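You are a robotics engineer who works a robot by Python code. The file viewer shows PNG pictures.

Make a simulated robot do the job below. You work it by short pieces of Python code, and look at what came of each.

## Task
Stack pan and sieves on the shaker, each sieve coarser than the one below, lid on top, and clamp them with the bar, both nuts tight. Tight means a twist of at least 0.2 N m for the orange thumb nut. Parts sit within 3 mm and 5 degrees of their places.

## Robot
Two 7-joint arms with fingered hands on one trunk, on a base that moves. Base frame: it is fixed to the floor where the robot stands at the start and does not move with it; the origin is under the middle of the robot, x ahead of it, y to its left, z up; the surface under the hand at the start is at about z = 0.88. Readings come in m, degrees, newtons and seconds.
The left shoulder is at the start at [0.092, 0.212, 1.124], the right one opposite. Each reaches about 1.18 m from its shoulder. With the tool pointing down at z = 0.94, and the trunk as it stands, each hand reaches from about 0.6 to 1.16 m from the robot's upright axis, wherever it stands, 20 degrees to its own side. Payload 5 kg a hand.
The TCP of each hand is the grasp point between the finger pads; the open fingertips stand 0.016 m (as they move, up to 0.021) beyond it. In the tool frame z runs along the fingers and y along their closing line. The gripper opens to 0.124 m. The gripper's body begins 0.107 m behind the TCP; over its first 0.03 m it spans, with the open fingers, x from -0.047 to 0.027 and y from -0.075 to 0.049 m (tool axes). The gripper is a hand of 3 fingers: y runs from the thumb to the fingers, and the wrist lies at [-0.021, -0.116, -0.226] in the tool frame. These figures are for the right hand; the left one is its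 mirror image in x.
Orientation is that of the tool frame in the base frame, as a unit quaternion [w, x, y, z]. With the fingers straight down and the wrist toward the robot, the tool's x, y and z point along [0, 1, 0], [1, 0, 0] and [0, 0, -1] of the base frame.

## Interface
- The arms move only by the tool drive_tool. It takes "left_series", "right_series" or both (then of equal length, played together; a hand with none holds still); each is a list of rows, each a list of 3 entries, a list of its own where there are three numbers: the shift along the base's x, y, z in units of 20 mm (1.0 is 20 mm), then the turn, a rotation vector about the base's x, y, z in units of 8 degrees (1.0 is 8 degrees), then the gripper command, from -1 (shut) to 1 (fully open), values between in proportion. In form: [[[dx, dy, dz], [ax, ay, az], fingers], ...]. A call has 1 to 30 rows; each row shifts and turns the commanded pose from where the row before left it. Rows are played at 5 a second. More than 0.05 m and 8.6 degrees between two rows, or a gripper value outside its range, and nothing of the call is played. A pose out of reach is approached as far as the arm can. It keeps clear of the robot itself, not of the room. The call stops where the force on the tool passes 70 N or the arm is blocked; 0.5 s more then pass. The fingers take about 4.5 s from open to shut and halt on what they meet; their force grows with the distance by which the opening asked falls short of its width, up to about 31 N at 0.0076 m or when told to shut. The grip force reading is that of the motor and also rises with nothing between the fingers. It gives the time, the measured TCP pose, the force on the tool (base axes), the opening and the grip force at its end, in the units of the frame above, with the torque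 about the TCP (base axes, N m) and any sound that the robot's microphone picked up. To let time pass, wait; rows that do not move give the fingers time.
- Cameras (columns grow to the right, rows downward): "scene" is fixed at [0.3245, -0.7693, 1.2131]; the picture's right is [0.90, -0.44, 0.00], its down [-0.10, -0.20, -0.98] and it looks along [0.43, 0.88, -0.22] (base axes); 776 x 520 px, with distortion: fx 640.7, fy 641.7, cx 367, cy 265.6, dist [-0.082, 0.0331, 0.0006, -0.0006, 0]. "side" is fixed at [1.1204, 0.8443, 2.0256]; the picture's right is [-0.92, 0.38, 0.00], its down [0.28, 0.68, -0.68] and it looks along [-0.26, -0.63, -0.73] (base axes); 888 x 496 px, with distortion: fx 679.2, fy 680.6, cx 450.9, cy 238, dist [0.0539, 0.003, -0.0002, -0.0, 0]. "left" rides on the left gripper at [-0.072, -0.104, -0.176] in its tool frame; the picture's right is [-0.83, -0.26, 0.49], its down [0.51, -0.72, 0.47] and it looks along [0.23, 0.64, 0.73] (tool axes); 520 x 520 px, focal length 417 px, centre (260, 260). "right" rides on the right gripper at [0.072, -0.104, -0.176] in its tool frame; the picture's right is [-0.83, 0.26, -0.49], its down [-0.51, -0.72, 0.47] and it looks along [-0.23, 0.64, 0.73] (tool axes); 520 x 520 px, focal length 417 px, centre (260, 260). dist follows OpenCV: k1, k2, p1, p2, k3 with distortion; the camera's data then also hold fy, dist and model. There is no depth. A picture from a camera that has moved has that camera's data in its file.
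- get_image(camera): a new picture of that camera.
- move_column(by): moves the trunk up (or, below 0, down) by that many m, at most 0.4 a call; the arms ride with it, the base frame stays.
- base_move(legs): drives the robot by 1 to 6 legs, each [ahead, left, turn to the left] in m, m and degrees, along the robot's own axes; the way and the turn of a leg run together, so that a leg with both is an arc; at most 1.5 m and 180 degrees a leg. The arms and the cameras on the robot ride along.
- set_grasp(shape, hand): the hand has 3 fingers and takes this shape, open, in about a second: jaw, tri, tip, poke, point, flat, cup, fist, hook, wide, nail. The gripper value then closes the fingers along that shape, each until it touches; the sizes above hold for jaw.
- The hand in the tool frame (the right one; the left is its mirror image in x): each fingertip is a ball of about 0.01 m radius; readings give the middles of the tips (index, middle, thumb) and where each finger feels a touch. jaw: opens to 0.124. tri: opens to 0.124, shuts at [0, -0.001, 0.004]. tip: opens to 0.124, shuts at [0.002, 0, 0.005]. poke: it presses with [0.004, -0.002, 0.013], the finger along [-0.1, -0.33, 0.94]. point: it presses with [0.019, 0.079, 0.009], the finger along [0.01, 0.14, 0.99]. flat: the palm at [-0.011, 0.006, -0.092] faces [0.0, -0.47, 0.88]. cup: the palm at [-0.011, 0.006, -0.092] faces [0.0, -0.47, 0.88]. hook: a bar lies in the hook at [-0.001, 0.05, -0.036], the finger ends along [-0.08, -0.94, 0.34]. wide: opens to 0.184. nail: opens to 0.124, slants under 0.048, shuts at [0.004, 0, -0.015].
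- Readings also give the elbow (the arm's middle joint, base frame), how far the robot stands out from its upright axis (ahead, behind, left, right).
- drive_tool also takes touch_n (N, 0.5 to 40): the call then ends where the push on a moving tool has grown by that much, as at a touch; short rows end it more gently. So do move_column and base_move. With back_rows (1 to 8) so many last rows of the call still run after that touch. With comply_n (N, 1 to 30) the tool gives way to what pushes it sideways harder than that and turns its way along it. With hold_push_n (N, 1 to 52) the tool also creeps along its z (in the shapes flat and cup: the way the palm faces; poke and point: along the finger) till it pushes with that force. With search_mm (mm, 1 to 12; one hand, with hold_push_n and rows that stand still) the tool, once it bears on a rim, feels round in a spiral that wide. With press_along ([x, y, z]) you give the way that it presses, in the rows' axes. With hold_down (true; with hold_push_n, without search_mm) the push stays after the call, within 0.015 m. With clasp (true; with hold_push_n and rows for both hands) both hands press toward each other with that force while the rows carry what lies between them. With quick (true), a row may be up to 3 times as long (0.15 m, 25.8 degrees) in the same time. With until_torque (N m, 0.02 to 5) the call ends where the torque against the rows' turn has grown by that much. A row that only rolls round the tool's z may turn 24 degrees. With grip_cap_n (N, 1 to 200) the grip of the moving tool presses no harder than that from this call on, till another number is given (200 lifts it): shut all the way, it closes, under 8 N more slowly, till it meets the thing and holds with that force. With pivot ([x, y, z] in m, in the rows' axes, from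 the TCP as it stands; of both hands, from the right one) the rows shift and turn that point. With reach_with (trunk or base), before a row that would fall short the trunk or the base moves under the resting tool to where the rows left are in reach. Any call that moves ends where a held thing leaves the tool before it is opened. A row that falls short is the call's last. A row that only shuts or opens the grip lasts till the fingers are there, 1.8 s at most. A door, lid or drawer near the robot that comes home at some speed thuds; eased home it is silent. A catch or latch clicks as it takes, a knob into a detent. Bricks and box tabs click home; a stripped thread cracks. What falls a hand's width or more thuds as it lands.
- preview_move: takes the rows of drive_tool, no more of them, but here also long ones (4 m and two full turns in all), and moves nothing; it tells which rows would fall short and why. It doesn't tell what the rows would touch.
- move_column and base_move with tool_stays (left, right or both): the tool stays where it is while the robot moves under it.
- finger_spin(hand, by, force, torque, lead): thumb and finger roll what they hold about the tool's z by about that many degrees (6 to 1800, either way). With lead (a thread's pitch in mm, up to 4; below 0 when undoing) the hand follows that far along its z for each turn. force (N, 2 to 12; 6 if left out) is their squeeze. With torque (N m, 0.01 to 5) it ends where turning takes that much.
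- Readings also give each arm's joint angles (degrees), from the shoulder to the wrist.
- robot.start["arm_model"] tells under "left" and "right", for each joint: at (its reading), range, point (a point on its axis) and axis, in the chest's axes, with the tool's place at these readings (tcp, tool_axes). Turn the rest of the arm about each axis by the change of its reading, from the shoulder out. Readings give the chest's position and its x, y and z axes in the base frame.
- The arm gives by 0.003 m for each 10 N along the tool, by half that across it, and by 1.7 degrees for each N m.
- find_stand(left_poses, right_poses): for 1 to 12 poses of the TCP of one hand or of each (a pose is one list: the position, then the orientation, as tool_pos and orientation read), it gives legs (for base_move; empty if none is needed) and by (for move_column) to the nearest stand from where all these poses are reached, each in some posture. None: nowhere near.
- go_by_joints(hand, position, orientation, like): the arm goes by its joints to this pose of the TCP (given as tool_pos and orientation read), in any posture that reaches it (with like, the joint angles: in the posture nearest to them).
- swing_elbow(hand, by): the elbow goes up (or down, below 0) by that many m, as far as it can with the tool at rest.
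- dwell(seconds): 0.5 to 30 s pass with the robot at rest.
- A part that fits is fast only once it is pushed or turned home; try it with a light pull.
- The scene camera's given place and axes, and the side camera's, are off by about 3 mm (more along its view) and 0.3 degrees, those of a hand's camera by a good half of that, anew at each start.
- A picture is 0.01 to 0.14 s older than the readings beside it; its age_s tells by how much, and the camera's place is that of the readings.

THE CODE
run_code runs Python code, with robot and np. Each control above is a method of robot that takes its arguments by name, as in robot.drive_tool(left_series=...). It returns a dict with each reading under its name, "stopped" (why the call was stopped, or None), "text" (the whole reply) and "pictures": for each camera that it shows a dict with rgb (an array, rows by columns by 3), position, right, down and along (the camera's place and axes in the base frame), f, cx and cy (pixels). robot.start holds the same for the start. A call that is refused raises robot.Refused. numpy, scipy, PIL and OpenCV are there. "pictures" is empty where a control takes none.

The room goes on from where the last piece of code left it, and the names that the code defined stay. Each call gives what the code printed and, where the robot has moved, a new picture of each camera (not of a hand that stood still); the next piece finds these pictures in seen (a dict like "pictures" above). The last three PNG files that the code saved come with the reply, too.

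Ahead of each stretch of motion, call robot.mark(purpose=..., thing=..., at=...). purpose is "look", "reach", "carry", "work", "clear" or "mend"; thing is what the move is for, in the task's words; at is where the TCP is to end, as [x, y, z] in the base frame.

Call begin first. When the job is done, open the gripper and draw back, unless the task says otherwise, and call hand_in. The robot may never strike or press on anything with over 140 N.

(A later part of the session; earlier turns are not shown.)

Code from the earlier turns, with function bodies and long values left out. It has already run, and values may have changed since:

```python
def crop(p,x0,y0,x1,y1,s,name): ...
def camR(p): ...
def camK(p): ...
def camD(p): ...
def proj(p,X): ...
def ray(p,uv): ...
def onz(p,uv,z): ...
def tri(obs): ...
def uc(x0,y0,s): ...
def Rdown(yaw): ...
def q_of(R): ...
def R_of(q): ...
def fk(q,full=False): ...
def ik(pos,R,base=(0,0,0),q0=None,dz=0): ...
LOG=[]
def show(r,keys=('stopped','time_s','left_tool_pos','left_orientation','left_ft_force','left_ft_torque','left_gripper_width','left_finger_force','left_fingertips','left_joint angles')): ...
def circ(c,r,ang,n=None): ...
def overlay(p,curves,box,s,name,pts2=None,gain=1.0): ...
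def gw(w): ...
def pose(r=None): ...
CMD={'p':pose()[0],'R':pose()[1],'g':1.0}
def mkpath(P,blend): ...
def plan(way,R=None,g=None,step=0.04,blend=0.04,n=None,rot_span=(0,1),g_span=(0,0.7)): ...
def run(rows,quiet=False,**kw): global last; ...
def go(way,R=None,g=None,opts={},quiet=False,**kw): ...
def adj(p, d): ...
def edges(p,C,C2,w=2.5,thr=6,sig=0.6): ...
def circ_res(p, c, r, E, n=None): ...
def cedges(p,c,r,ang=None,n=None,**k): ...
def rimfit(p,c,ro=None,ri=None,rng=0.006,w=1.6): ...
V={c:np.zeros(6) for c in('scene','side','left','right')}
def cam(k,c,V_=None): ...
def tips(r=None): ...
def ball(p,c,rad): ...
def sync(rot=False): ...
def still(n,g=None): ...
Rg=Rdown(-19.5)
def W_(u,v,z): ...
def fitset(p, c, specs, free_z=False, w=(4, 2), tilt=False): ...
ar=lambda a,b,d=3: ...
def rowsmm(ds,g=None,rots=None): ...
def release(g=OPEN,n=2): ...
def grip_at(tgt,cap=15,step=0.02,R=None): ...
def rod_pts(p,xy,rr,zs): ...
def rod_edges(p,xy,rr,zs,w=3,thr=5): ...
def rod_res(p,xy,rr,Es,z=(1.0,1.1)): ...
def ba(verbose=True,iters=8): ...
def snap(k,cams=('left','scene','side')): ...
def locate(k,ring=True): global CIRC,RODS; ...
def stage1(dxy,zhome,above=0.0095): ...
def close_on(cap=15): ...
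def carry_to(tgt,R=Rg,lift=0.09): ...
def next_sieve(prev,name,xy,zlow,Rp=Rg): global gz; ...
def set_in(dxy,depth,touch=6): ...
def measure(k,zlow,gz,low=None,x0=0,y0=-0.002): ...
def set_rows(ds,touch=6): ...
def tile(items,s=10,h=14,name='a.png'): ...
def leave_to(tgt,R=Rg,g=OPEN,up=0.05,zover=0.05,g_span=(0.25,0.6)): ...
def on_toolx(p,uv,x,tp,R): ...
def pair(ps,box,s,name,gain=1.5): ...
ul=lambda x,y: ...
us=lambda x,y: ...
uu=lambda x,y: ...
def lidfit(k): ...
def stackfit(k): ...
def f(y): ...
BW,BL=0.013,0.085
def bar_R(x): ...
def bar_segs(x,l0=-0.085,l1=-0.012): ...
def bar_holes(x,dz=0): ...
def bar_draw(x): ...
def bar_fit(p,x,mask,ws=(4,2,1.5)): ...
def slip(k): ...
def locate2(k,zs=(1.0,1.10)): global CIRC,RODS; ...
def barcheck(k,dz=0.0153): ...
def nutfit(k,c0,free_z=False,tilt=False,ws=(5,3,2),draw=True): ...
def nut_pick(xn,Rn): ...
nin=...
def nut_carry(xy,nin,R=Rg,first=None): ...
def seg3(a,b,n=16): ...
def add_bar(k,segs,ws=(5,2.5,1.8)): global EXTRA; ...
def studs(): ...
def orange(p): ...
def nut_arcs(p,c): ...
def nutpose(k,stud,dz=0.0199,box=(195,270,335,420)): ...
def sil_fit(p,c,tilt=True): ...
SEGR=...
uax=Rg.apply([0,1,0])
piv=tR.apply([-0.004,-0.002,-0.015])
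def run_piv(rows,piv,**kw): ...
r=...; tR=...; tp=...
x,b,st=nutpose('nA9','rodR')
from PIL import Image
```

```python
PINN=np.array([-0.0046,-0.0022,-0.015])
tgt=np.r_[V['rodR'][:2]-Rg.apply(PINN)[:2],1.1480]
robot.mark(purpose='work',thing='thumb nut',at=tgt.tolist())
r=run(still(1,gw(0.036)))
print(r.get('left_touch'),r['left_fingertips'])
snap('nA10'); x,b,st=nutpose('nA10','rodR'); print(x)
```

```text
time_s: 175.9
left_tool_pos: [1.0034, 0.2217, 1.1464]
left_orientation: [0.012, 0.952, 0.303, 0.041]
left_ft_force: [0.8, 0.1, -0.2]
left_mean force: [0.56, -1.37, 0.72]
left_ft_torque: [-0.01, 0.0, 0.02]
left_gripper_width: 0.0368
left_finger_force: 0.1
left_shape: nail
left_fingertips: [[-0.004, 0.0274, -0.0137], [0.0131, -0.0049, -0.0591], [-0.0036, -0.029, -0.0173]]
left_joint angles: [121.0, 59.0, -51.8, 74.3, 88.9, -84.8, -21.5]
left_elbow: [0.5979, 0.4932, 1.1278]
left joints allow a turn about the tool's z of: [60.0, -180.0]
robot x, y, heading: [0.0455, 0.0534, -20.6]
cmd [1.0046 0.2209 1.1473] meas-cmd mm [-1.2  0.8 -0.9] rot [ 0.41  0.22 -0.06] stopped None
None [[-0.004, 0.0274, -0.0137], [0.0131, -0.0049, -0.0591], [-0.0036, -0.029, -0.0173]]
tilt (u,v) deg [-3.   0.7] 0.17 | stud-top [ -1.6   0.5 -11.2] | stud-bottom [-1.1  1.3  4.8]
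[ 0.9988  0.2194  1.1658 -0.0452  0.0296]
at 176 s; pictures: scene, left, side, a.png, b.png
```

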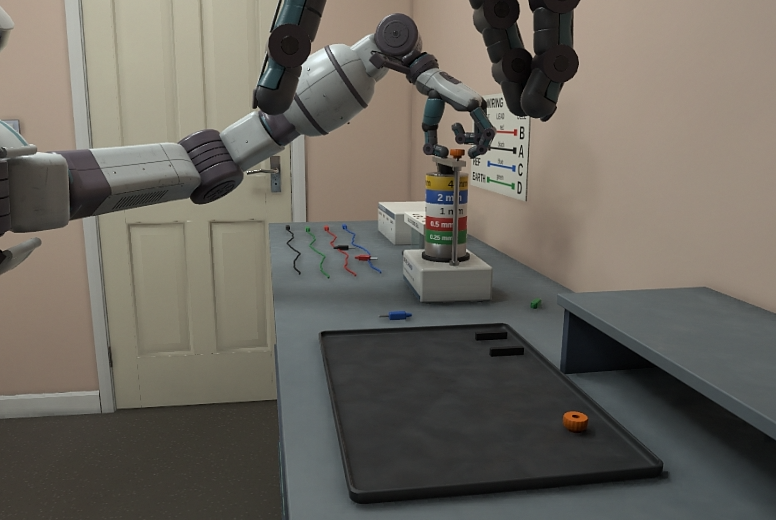

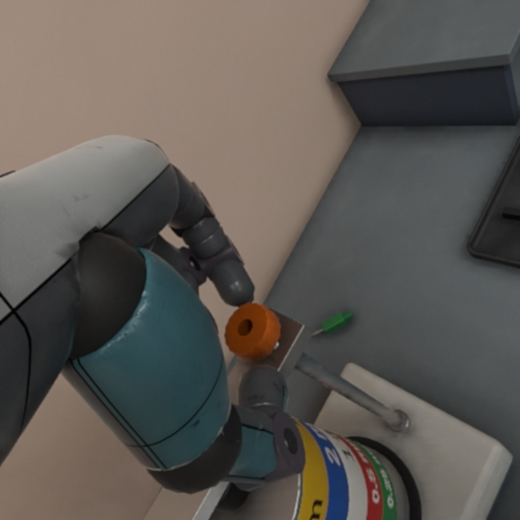

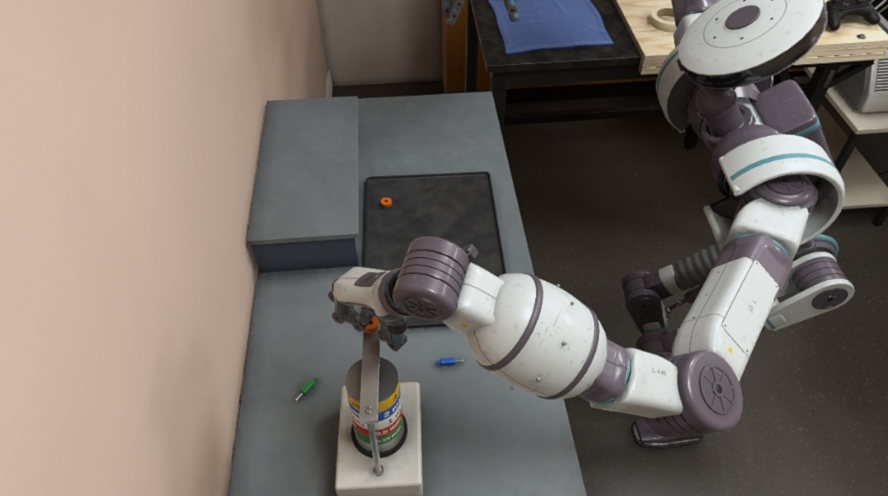

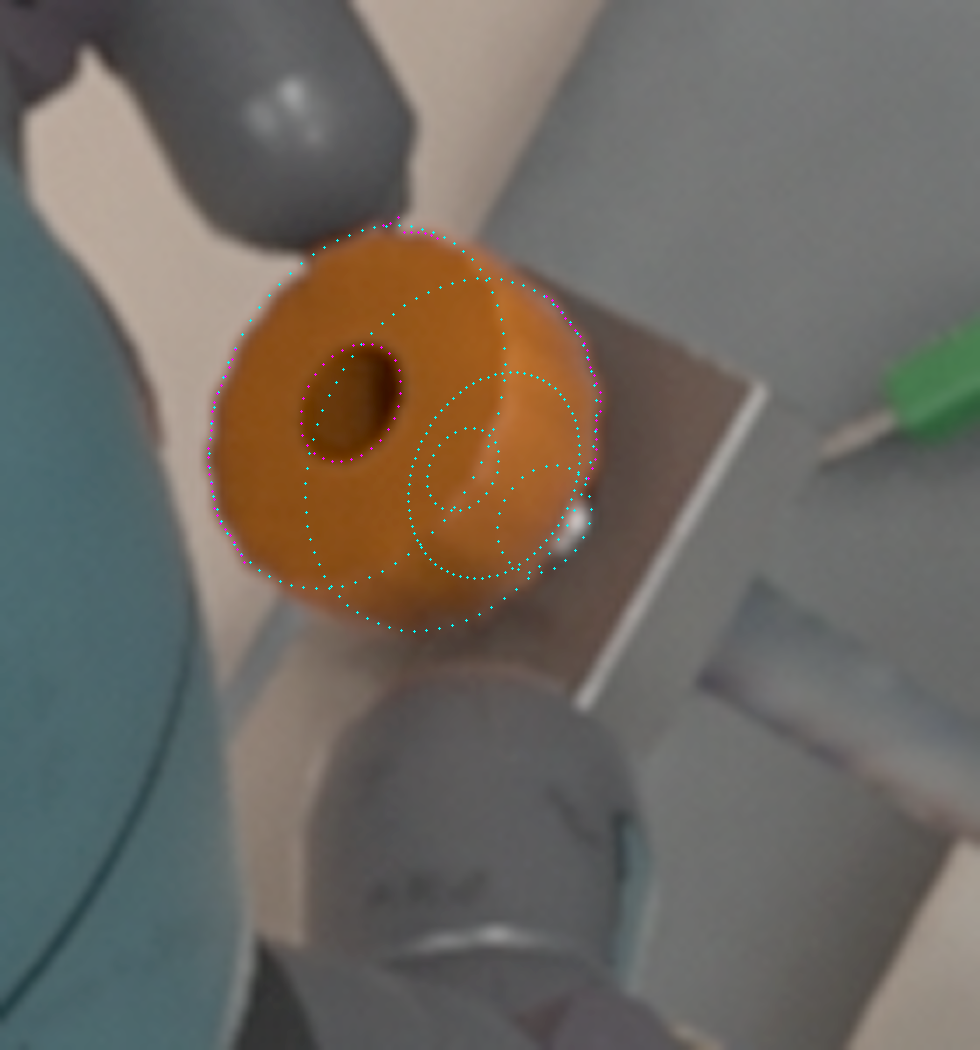

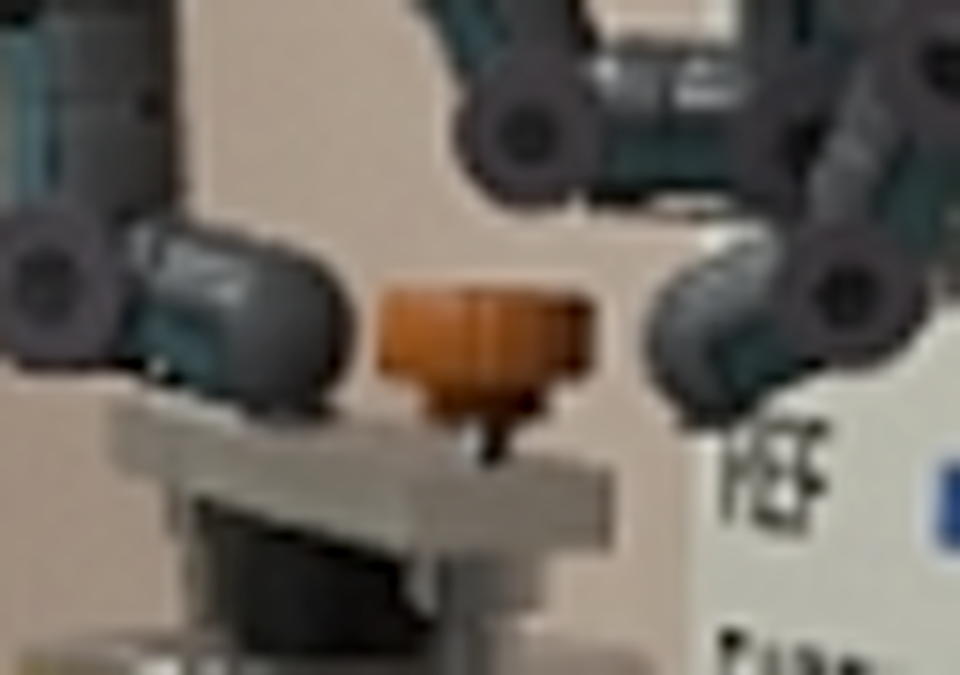

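```python
p0,R0=CMD['p'].copy(),CMD['R']
piv=R0.apply(PINN); c0=p0+piv; c1=tgt+Rg.apply(PINN)
rv=(Rg*R0.inv()).as_rotvec(degrees=True); n=5
print(c0,c1,rv)
rows=rowsmm([(c1-c0)*1000/n]*n,None,[rv/n]*n)
r=run_piv(rows,piv)
snap('nA11'); x,b,st=nutpose('nA11','rodR'); tp,tR=pose(); print(x,'in tool',(tR.inv().apply(x[:3]-tp)*1000).round(1), CMD['p'],tgt)
```

```text
[0.9983 0.2201 1.1618] [0.9972 0.2199 1.163 ] [-1.2887  5.0397 35.0881]
time_s: 177.4
left_tool_pos: [1.0016, 0.2235, 1.1471]
left_orientation: [0.003, 0.816, 0.577, -0.001]
left_ft_force: [0.6, 0.7, 0.3]
left_ft_torque: [0.03, -0.01, -0.04]
left_gripper_width: 0.0363
left_finger_force: 0.1
left_shape: nail
left_fingertips: [[-0.004, 0.0274, -0.0137], [0.0128, -0.0039, -0.0571], [-0.0036, -0.029, -0.0173]]
left_joint angles: [123.0, 60.5, -56.2, 82.6, 71.9, -87.1, 18.2]
left_elbow: [0.59, 0.5024, 1.1389]
left joints allow a turn about the tool's z of: [90.0, -130.0]
robot x, y, heading: [0.0455, 0.0533, -20.6]
cmd [1.0036 0.2207 1.1485] meas-cmd mm [-2.   2.8 -1.4] rot [-0.35 -0.1   0.03] stopped None
tilt (u,v) deg [-3.5  2.1] 0.33 | stud-top [  1.7   0.3 -12.4] | stud-bottom [2.6 1.  3.6]
[ 0.9955  0.2196  1.167  -0.0464  0.0545] in tool [ -5.8  -4.4 -19.9] [1.0008 0.2235 1.148 ] [1.0008 0.2235 1.148 ]
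at 177 s; pictures: scene, left, side, a.png, b.png
```

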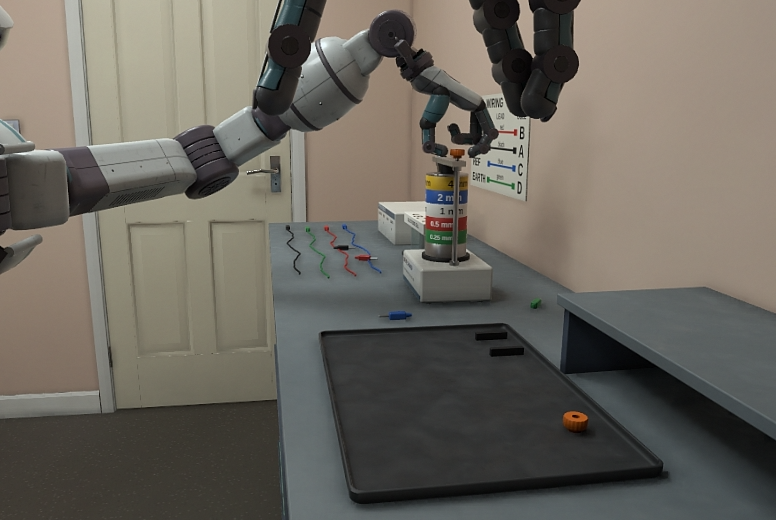

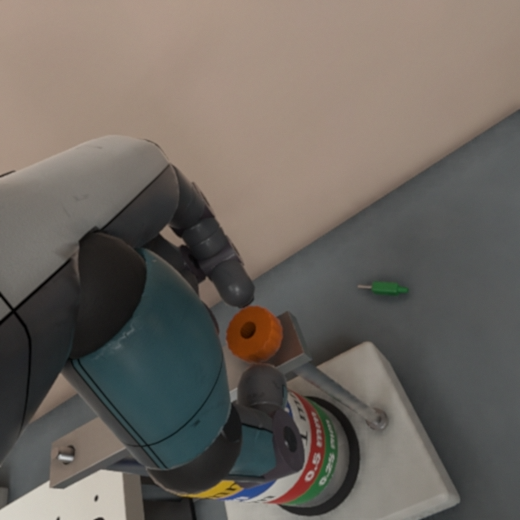

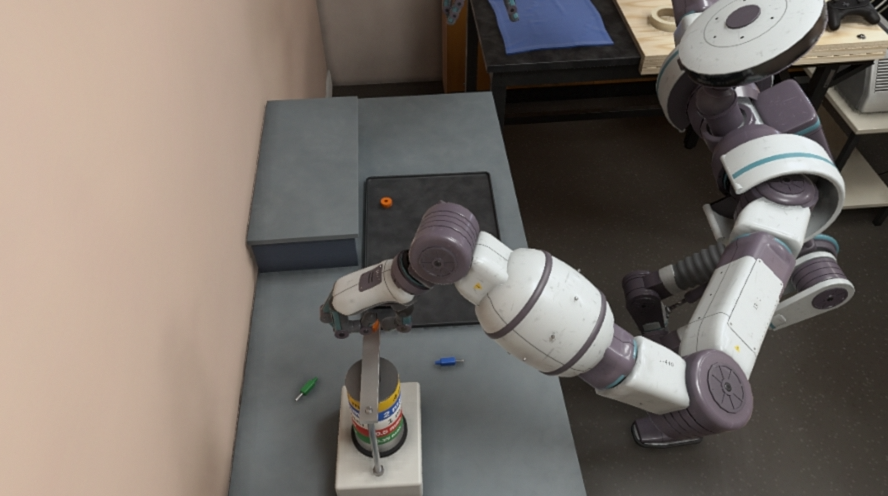

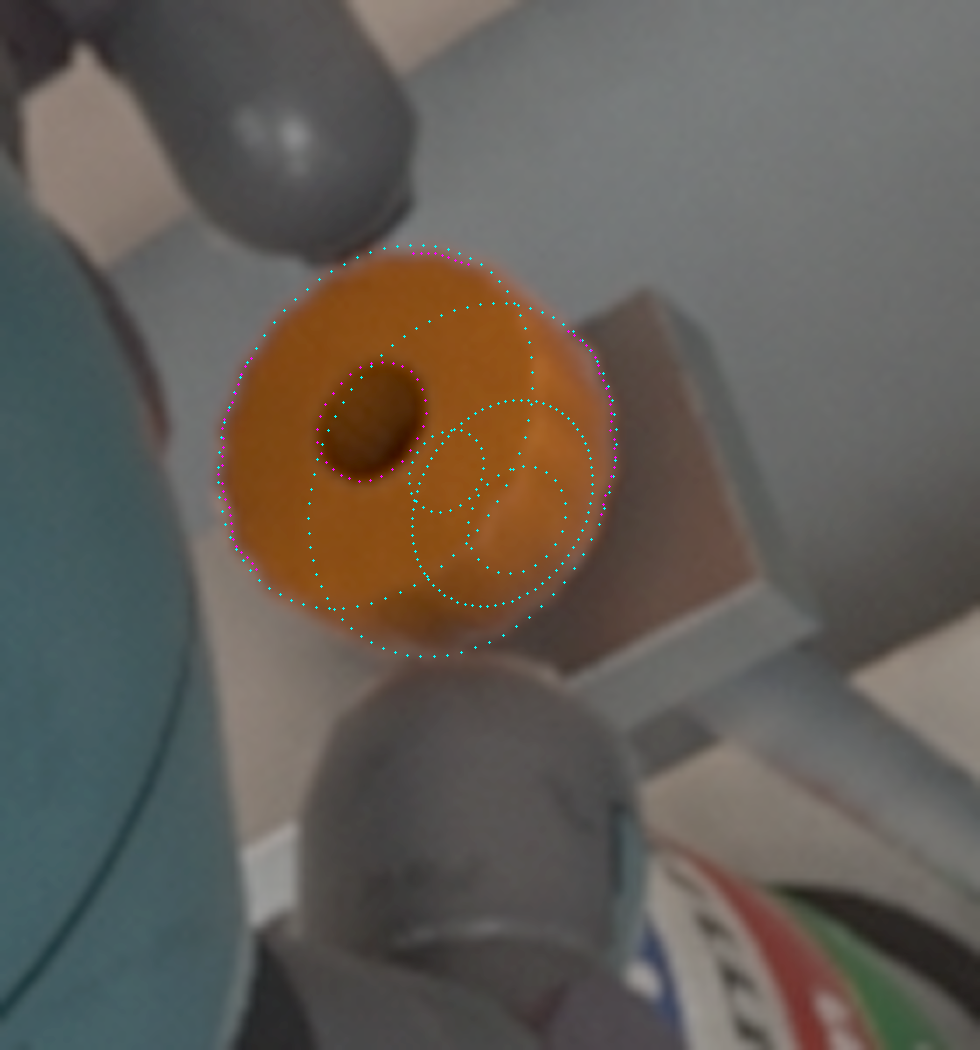

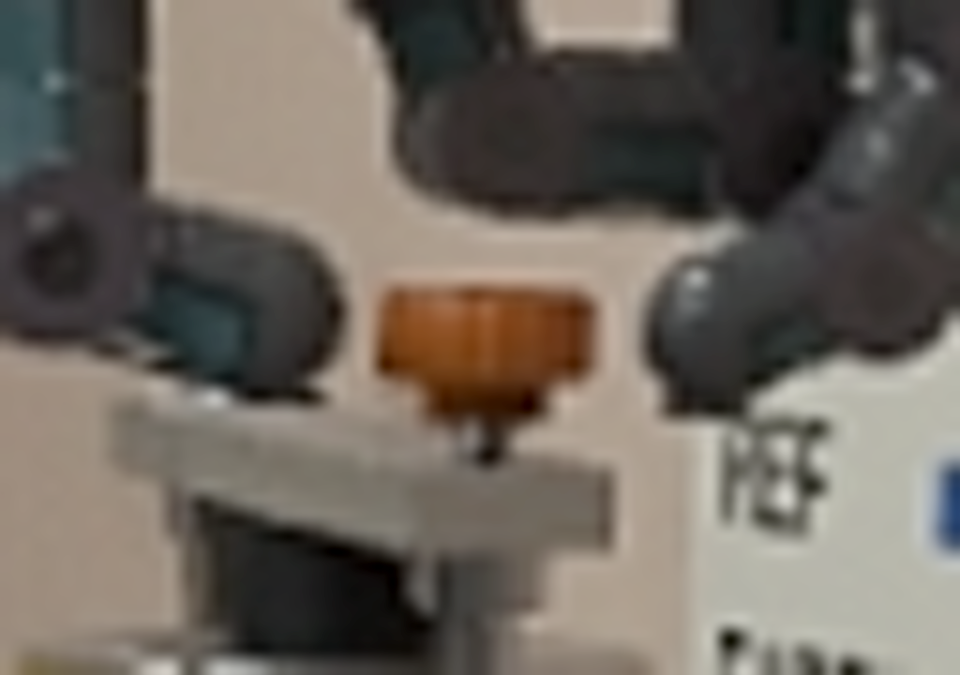

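```python
robot.mark(purpose='work',thing='thumb nut',at=[tgt[0],tgt[1],1.143])
r=robot.finger_spin(hand='left',by=540,force=6,torque=0.3,lead=1.25); last=r; LOG.append(r)
print(r['text'])
snap('nA12')
def side_crop(ks,stud,name='b.png',s=14):
    ims=[]
    for k in ks:
        p=cam(k,'scene'); u=proj(p,np.r_[V[stud][:2],V['topR'][2]])[0].astype(int)
        ims.append(np.array(Image.fromarray(p['rgb']).crop((u[0]-22,u[1]-22,u[0]+22,u[1]+22)).resize((44*s,44*s),Image.BICUBIC)))
    Image.fromarray(np.hstack(ims)).save(name)
side_crop(['nA11','nA12'],'rodR')
```

```text
time_s: 214.0
left_tool_pos: [1.0014, 0.2232, 1.1447]
left_orientation: [0.003, 0.818, 0.576, 0.0]
left_ft_force: [0.1, 0.8, 0.0]
left_mean force: [1.5, -0.55, 0.15]
left_ft_torque: [0.02, -0.02, 0.01]
left_gripper_width: 0.0284
left_finger_force: 0.0
left_shape: nail
left_fingertips: [[-0.0058, 0.024, -0.0135], [0.0135, -0.0041, -0.0622], [-0.002, -0.0256, -0.0165]]
left_joint angles: [122.8, 60.6, -56.1, 82.8, 72.0, -87.0, 18.1]
left_elbow: [0.5912, 0.5045, 1.139]
right_tool_pos: [0.5082, -0.4528, 1.232]
right_orientation: [0.001, 0.823, 0.569, 0.001]
right_ft_force: [-0.2, -0.1, 0.1]
right_mean force: [0.01, -0.06, 0.01]
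right_ft_torque: [0.01, 0.01, 0.01]
right_gripper_width: 0.1237
right_finger_force: 0.1
right_shape: jaw
right_fingertips: [[0.0088, 0.0706, 0.0043], [-0.0164, 0.0722, 0.0051], [0.0001, -0.0718, 0.0016]]
right_joint angles: [28.9, 123.7, 32.9, 117.8, 106.1, -66.7, 45.4]
right_elbow: [-0.0296, -0.5582, 1.4045]
trunk travel left (down, up): [-0.314, 0.25]
robot x, y, heading: [0.0455, 0.0534, -20.6]
stands out: [0.911, 0.291, 0.7, 0.696]
chest position: [0.1141, 0.0272, 1.1358]
chest axes: [[0.7733, -0.2916, -0.563], [0.3528, 0.9357, 0.0], [0.5268, -0.1986, 0.8265]]
fingers rolled: 540.0
strokes: 17
at 214 s; pictures: scene, left, side, b.png
```

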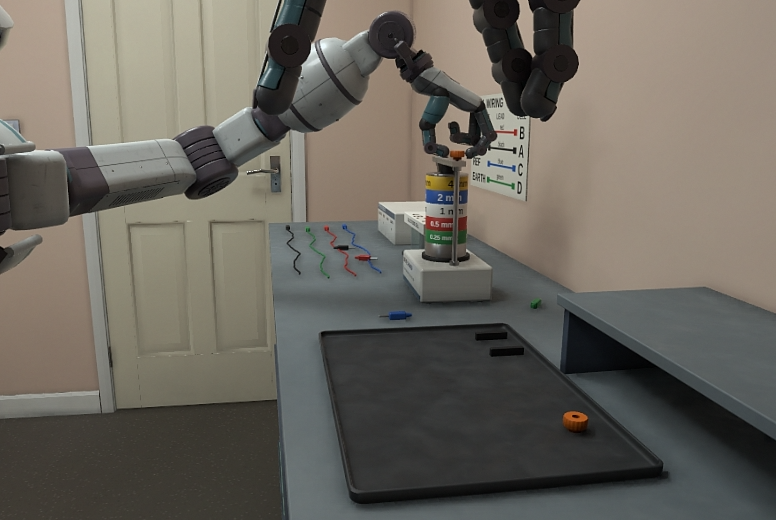

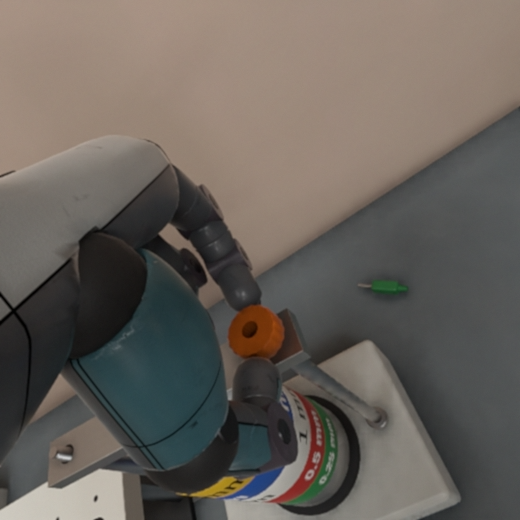

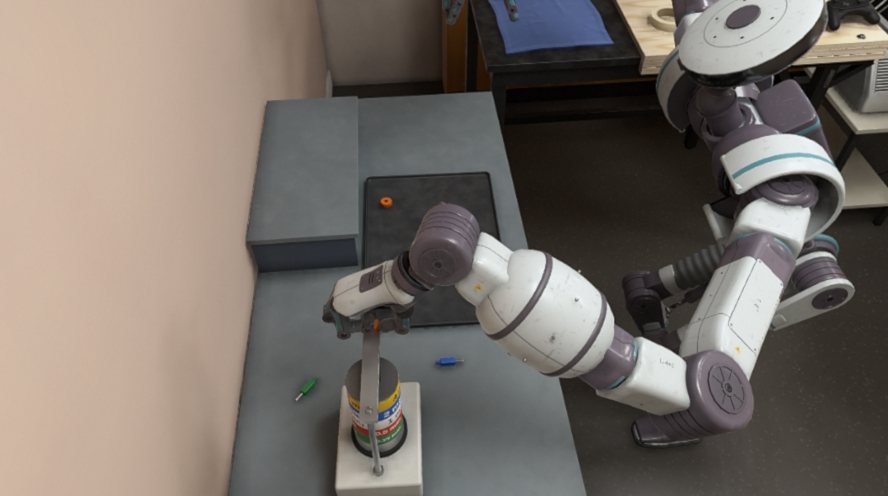

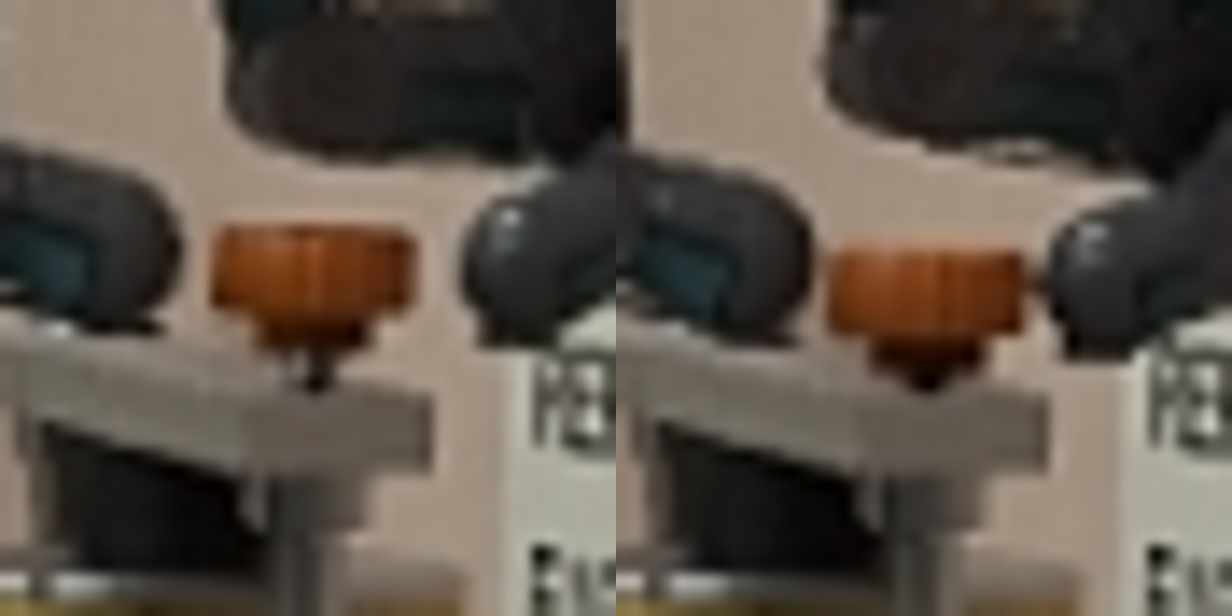

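```python
r=robot.finger_spin(hand='left',by=800,force=6,torque=0.3,lead=1.5); last=r; LOG.append(r)
print('\n'.join(l for l in r['text'].split('\n') if not l.startswith(('right','chest','stands','trunk'))))
snap('nA13'); side_crop(['nA12','nA13'],'rodR')
```

```text
time_s: 280.6
left_tool_pos: [1.0059, 0.2176, 1.1468]
left_orientation: [0.0, 1.0, 0.005, -0.01]
left_ft_force: [0.3, 0.3, -0.2]
left_mean force: [1.67, -0.5, 1.0]
left_ft_torque: [-0.01, 0.0, 0.0]
left_gripper_width: 0.0304
left_finger_force: 0.1
left_shape: nail
left_fingertips: [[-0.0037, 0.0253, -0.0148], [0.013, -0.0057, -0.0612], [-0.0042, -0.0269, -0.0172]]
left_joint angles: [122.0, 43.0, -36.4, 48.1, 87.8, -111.4, -58.5]
left_elbow: [0.657, 0.38, 1.1416]
robot x, y, heading: [0.0455, 0.0534, -20.6]
fingers rolled: 702.0
strokes: 21
at 281 s; pictures: scene, left, side, b.png
```

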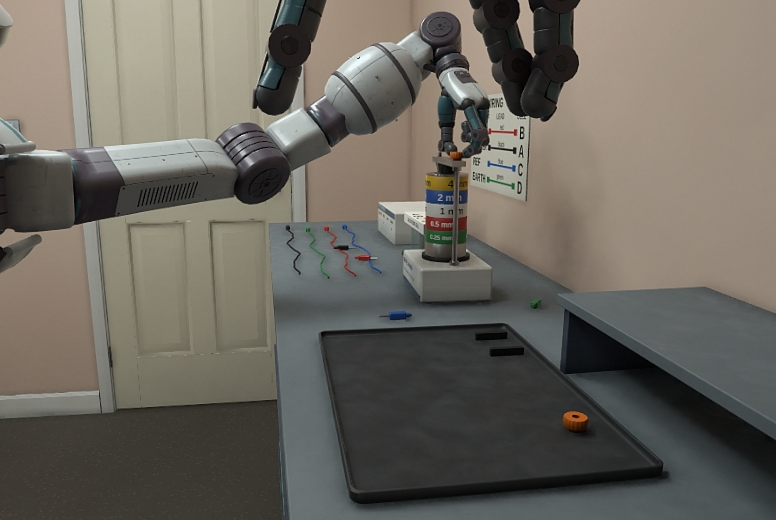

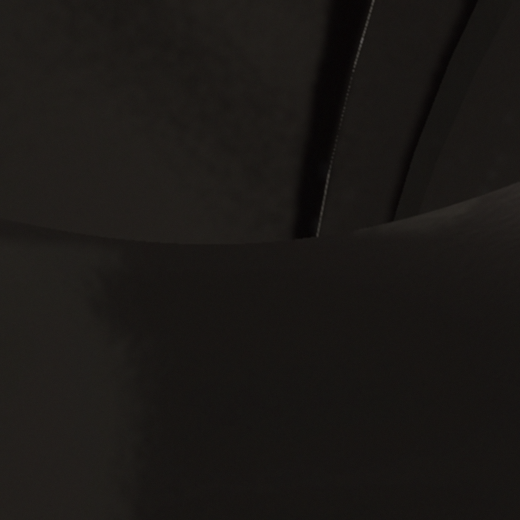

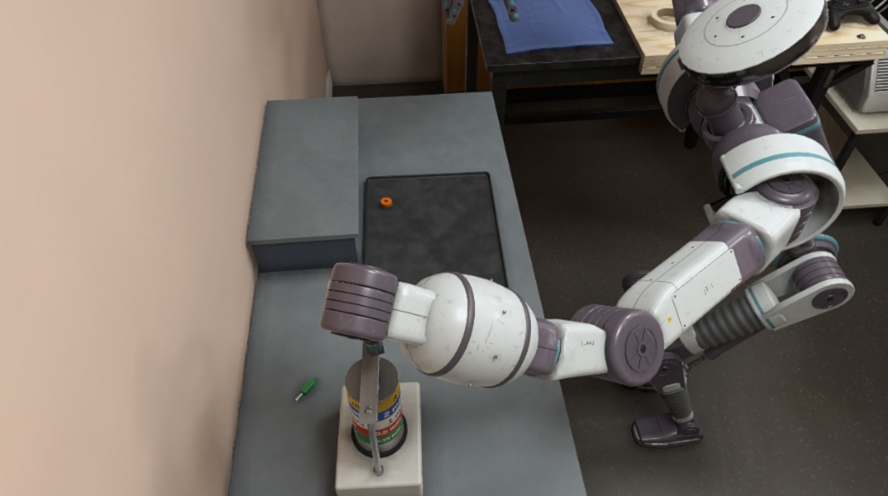

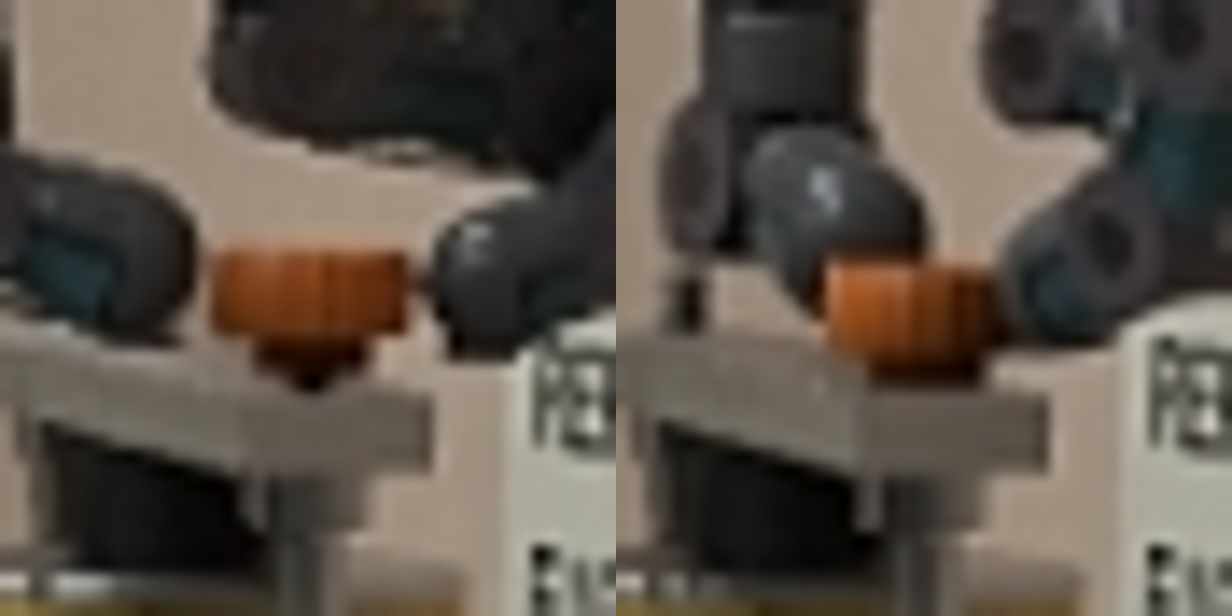

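```python
print({k:v for k,v in r.items() if k not in('pictures','text')})
print(r['text'])
print(LOG[-2]['stopped'])
```

```text
{'stopped': None, 'time_s': 280.6, 'left_tool_pos': [1.0059, 0.2176, 1.1468], 'left_orientation': [0.0, 1.0, 0.005, -0.01], 'left_ft_force': [0.3, 0.3, -0.2], 'left_mean force': [1.67, -0.5, 1.0], 'left_ft_torque': [-0.01, 0.0, 0.0], 'left_gripper_width': 0.0304, 'left_finger_force': 0.1, 'left_shape': 'nail', 'left_fingertips': [[-0.0037, 0.0253, -0.0148], [0.013, -0.0057, -0.0612], [-0.0042, -0.0269, -0.0172]], 'left_joint angles': [122.0, 43.0, -36.4, 48.1, 87.8, -111.4, -58.5], 'left_elbow': [0.657, 0.38, 1.1416], 'right_tool_pos': [0.5082, -0.4529, 1.232], 'right_orientation': [0.001, 0.823, 0.569, 0.001], 'right_ft_force': [0.0, -0.1, 0.5], 'right_mean force': [-0.07, -0.08, 0.12], 'right_ft_torque': [0.01, -0.01, -0.02], 'right_gripper_width': 0.1237, 'right_finger_force': 0.1, 'right_shape': 'jaw', 'right_fingertips': [[0.0088, 0.0706, 0.0043], [-0.0164, 0.0722, 0.0051], [0.0001, -0.0718, 0.0016]], 'right_joint angles': [28.8, 123.6, 32.8, 117.9, 106.0, -66.5, 45.5], 'right_elbow': [-0.0287, -0.558, 1.4034], 'trunk travel left (down, up)': [-0.316, 0.248], 'robot x, y, heading': [0.0455, 0.0534, -20.6], 'stands out': [0.892, 0.291, 0.7, 0.696], 'chest position': [0.1139, 0.0273, 1.1381], 'chest axes': [[0.774, -0.2918, -0.562], [0.3528, 0.9357, 0.0001], [0.5258, -0.1983, 0.8272]], 'fingers rolled': 702.0, 'strokes': 21}
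time_s: 280.6
left_tool_pos: [1.0059, 0.2176, 1.1468]
left_orientation: [0.0, 1.0, 0.005, -0.01]
left_ft_force: [0.3, 0.3, -0.2]
left_mean force: [1.67, -0.5, 1.0]
left_ft_torque: [-0.01, 0.0, 0.0]
left_gripper_width: 0.0304
left_finger_force: 0.1
left_shape: nail
left_fingertips: [[-0.0037, 0.0253, -0.0148], [0.013, -0.0057, -0.0612], [-0.0042, -0.0269, -0.0172]]
left_joint angles: [122.0, 43.0, -36.4, 48.1, 87.8, -111.4, -58.5]
left_elbow: [0.657, 0.38, 1.1416]
right_tool_pos: [0.5082, -0.4529, 1.232]
right_orientation: [0.001, 0.823, 0.569, 0.001]
right_ft_force: [0.0, -0.1, 0.5]
right_mean force: [-0.07, -0.08, 0.12]
right_ft_torque: [0.01, -0.01, -0.02]
right_gripper_width: 0.1237
right_finger_force: 0.1
right_shape: jaw
right_fingertips: [[0.0088, 0.0706, 0.0043], [-0.0164, 0.0722, 0.0051], [0.0001, -0.0718, 0.0016]]
right_joint angles: [28.8, 123.6, 32.8, 117.9, 106.0, -66.5, 45.5]
right_elbow: [-0.0287, -0.558, 1.4034]
trunk travel left (down, up): [-0.316, 0.248]
robot x, y, heading: [0.0455, 0.0534, -20.6]
stands out: [0.892, 0.291, 0.7, 0.696]
chest position: [0.1139, 0.0273, 1.1381]
chest axes: [[0.774, -0.2918, -0.562], [0.3528, 0.9357, 0.0001], [0.5258, -0.1983, 0.8272]]
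fingers rolled: 702.0
strokes: 21
None
at 281 s; pictures: none, as the robot has not moved
```

```python
sync(rot=True); CMD['g']=gw(0.038)
print(BW, max(x['left_finger_force'] for x in LOG if x.get('left_shape')=='nail'))
def about_nut(stud,R1,z,n,g=None,front=True):
    p0,R0=CMD['p'].copy(),CMD['R']; piv=R0.apply(PINN); c0=p0+piv; c1=np.r_[stud[:2],z+0.015]
    rv=(R1*R0.inv()).as_rotvec(degrees=True); d=(c1-c0)*1000
    wxy=np.zeros(n); wxy[:3]=1/3; wz=np.zeros(n); wz[-3:]=1/3
    if d[2]>0: wz=wxy
    rows=rowsmm([[d[0]*a,d[1]*a,d[2]*b] for a,b in zip(wxy,wz)],g,[rv/n]*n)
    return rows,piv,c1-R1.apply(PINN)
R1=Rdown(-8)
rows,piv,at=about_nut(V['rodR'],R1,1.1438,11,gw(0.038))
print(at, robot.preview_move(left_series=rows)['text'][:200])
robot.mark(purpose='work',thing='thumb nut',at=at.tolist())
r=run_piv(rows,piv)
snap('nA14'); side_crop(['nA13','nA14'],'rodR')
x=nutfit('nA14',np.r_[V['rodR'][:2],1.162])
```

```text
0.013 7.4
[1.     0.2242 1.1438] every row is in reach
left fingertips at the last pose, as now bent (base frame): [[1.025, 0.212, 1.16], [0.998, 0.233, 1.206], [0.975, 0.219, 1.162]]
time_s: 283.3
left_tool_pos: [1.0, 0.2254, 1.1456]
left_orientation: [-0.002, 0.756, 0.655, 0.003]
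left_ft_force: [-0.7, 0.6, 0.2]
left_ft_torque: [0.02, 0.02, -0.03]
left_gripper_width: 0.0384
left_finger_force: 0.0
left_shape: nail
left_fingertips: [[-0.0045, 0.0291, -0.0151], [0.0128, -0.0036, -0.0568], [-0.003, -0.0305, -0.0164]]
left_joint angles: [112.4, 54.7, -38.9, 84.9, 56.2, -97.8, 25.8]
left_elbow: [0.6119, 0.4708, 1.0926]
left joints allow a turn about the tool's z of: [100.0, -120.0]
robot x, y, heading: [0.0455, 0.0533, -20.6]
cmd [1.0015 0.2178 1.1437] meas-cmd mm [-1.5  7.6  1.9] rot [ 0.4  -0.11 -0.19] stopped None
nut top [0.9952 0.2202 1.162 ] 0.04 30 in tool [ -5.7  -4.  -16.4]
at 283 s; pictures: scene, left, side, b.png, a.png
```

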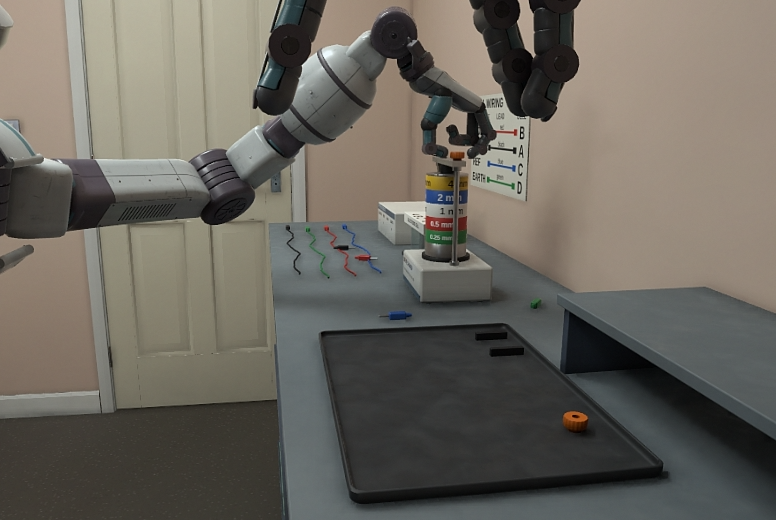

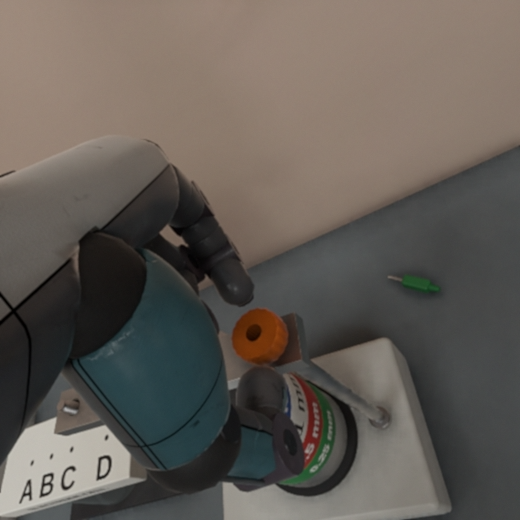

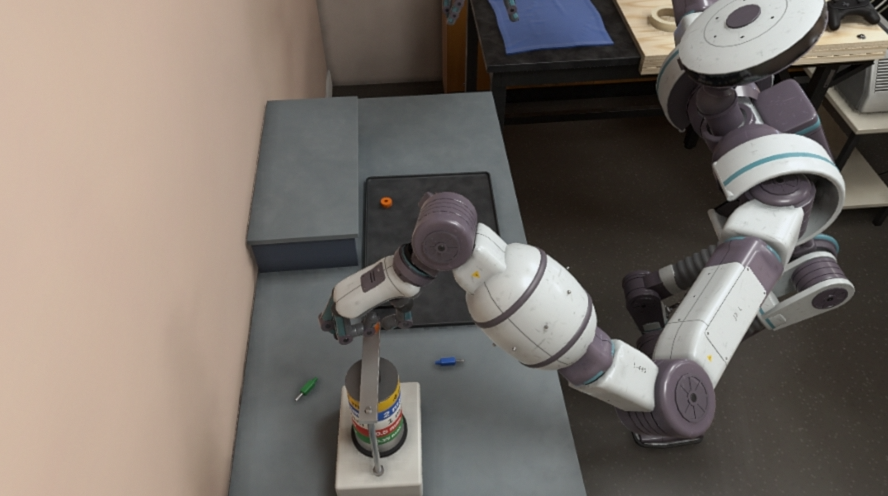

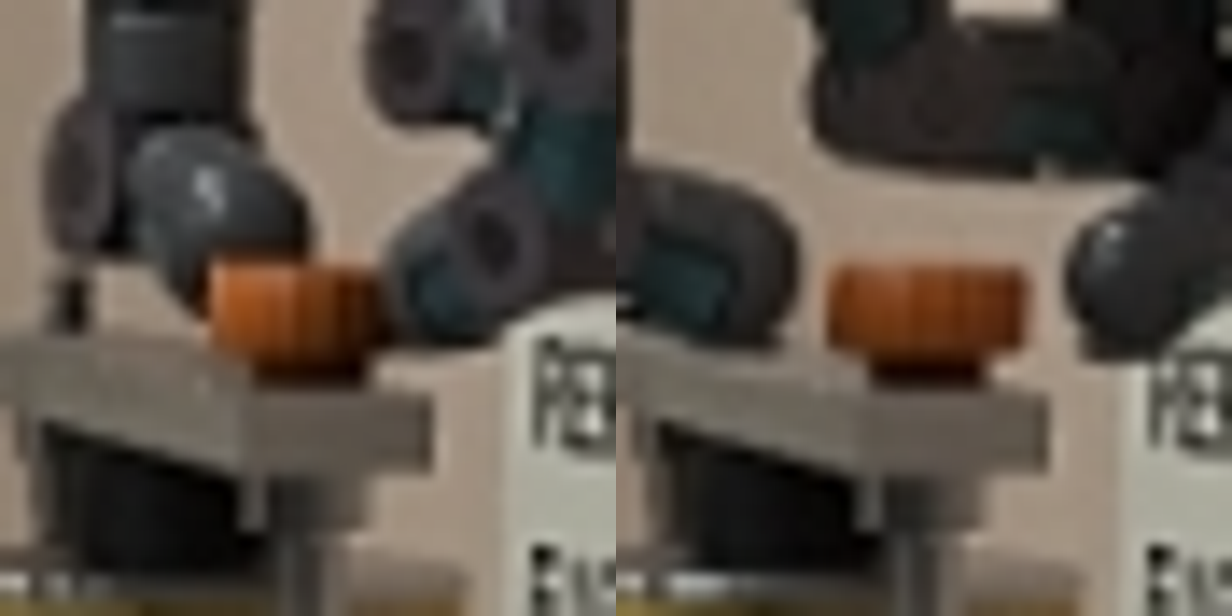

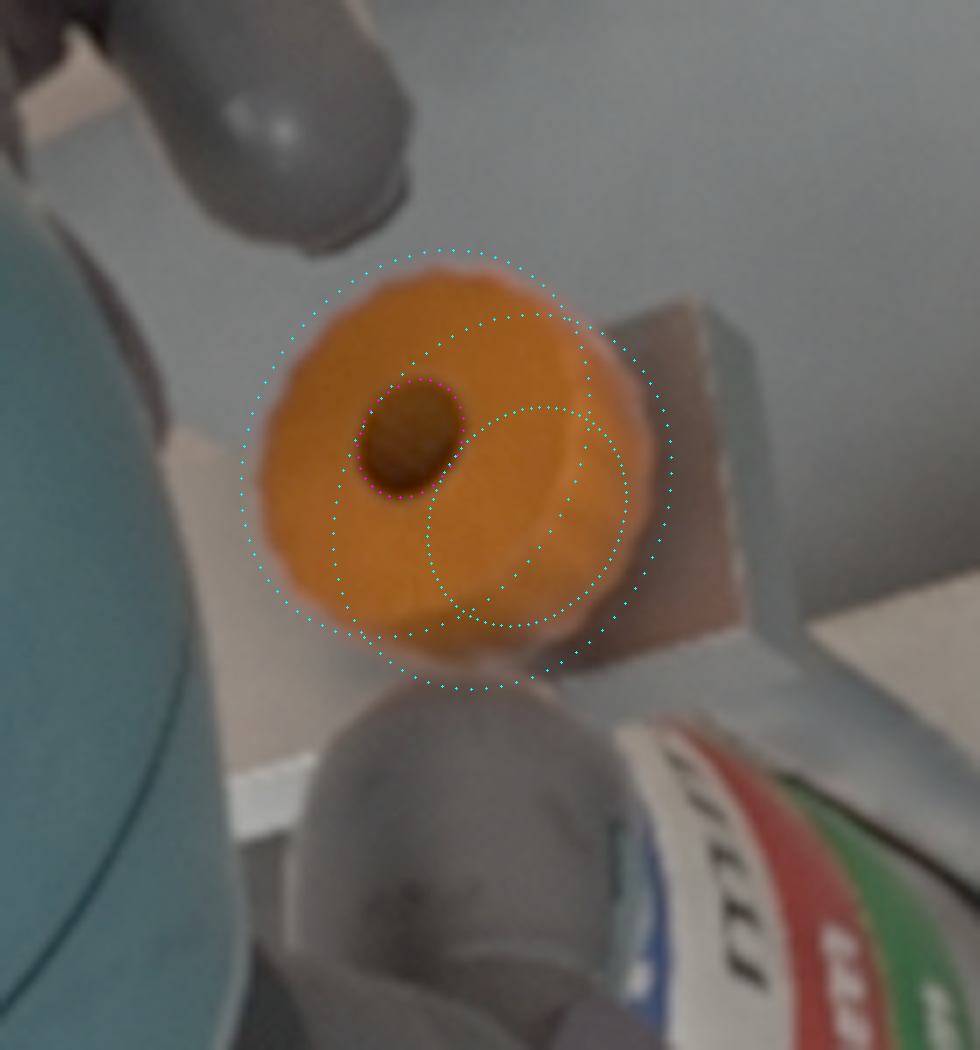

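```python
d=R1.apply([-1.5,-1.0,0])
r=run(rowsmm([[d[0],d[1],-2.6]]),quiet=True); print(r['left_tool_pos'],r.get('left_touch'))
snap('nA15'); side_crop(['nA14','nA15'],'rodR'); x=nutfit('nA15',np.r_[V['rodR'][:2],1.162],draw=False)
```

```text
cmd [0.9988 0.2228 1.1412] meas-cmd mm [1.  1.1 0.9] rot [ 0.4  -0.11 -0.35] stopped None
[0.9998, 0.2239, 1.1421] None
nut top [0.9968 0.2188 1.162 ] 0.06 30 in tool [ -5.3  -2.2 -19.9]
at 284 s; pictures: scene, left, side, b.png
```

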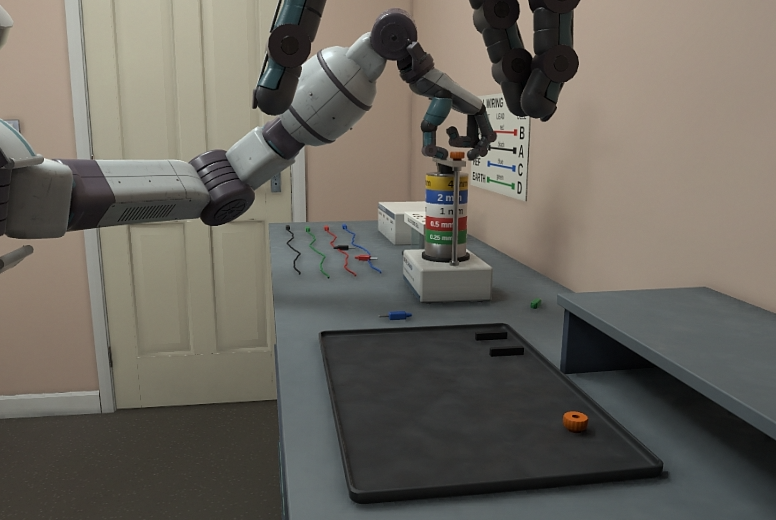

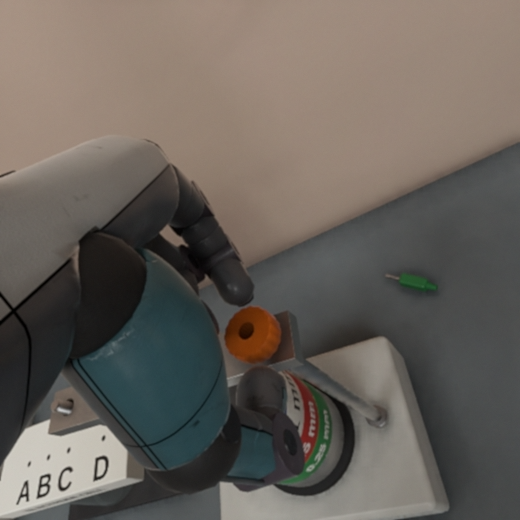

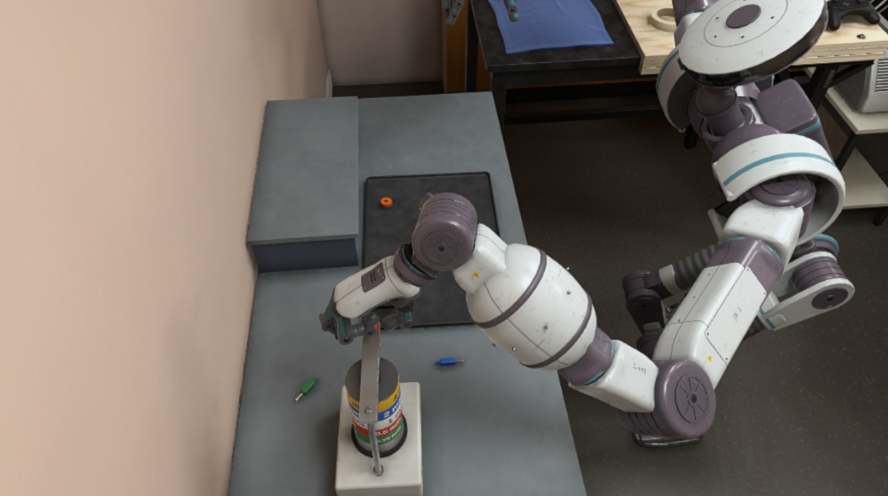

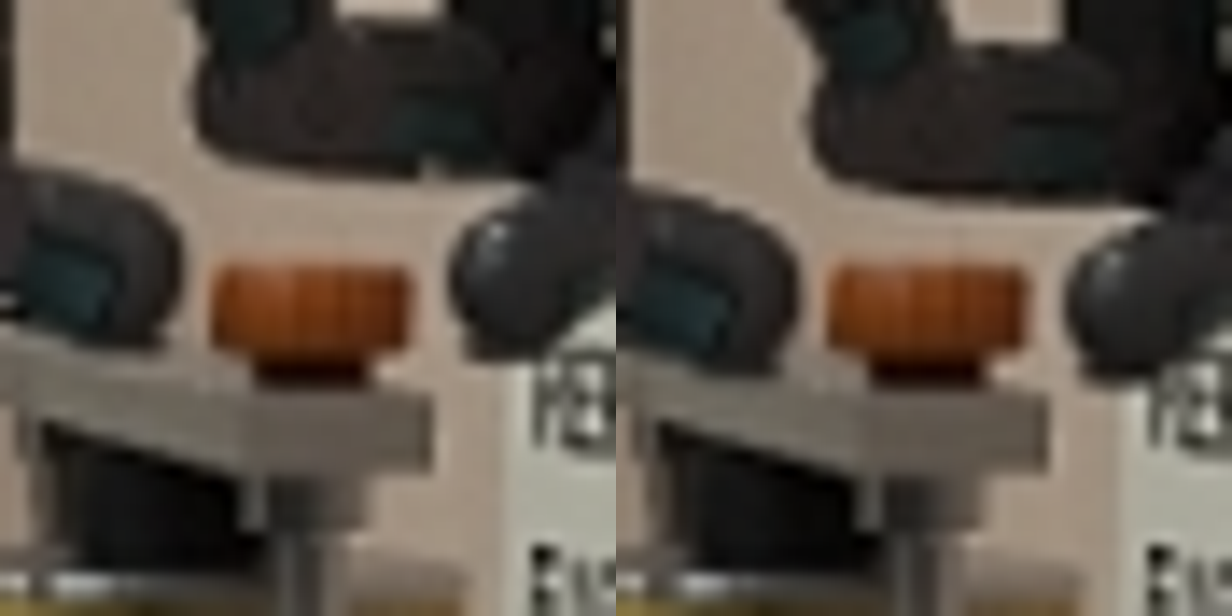

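```python
r=run(still(2,-1),grip_cap_n=28)
snap('nA16'); side_crop(['nA15','nA16'],'rodR'); x=nutfit('nA16',np.r_[V['rodR'][:2],1.162])
```

```text
time_s: 285.7
left_tool_pos: [1.0001, 0.2243, 1.1419]
left_orientation: [-0.002, 0.757, 0.654, 0.003]
left_ft_force: [1.2, 0.1, 0.1]
left_mean force: [0.48, 0.16, 0.35]
left_ft_torque: [-0.02, 0.0, 0.01]
left_gripper_width: 0.018
left_finger_force: 27.7
left_shape: nail
left_fingertips: [[-0.0054, 0.0163, -0.0149], [0.0122, -0.005, -0.0667], [-0.0027, -0.0207, -0.0172]]
left_touch: [[-0.0059, 0.0107, -0.0151], -, [-0.0028, -0.0143, -0.0174]]
left_joint angles: [112.0, 54.8, -38.8, 85.3, 56.2, -97.7, 26.0]
left_elbow: [0.6103, 0.4689, 1.0929]
left joints allow a turn about the tool's z of: [100.0, -120.0]
robot x, y, heading: [0.0455, 0.0534, -20.6]
cmd [0.9988 0.2228 1.1412] meas-cmd mm [1.3 1.5 0.7] rot [ 0.4  -0.11 -0.35] stopped None
nut top [0.9967 0.2188 1.162 ] 0.04 30 in tool [ -5.8  -2.5 -20.1]
at 286 s; pictures: scene, left, side, b.png, a.png
```

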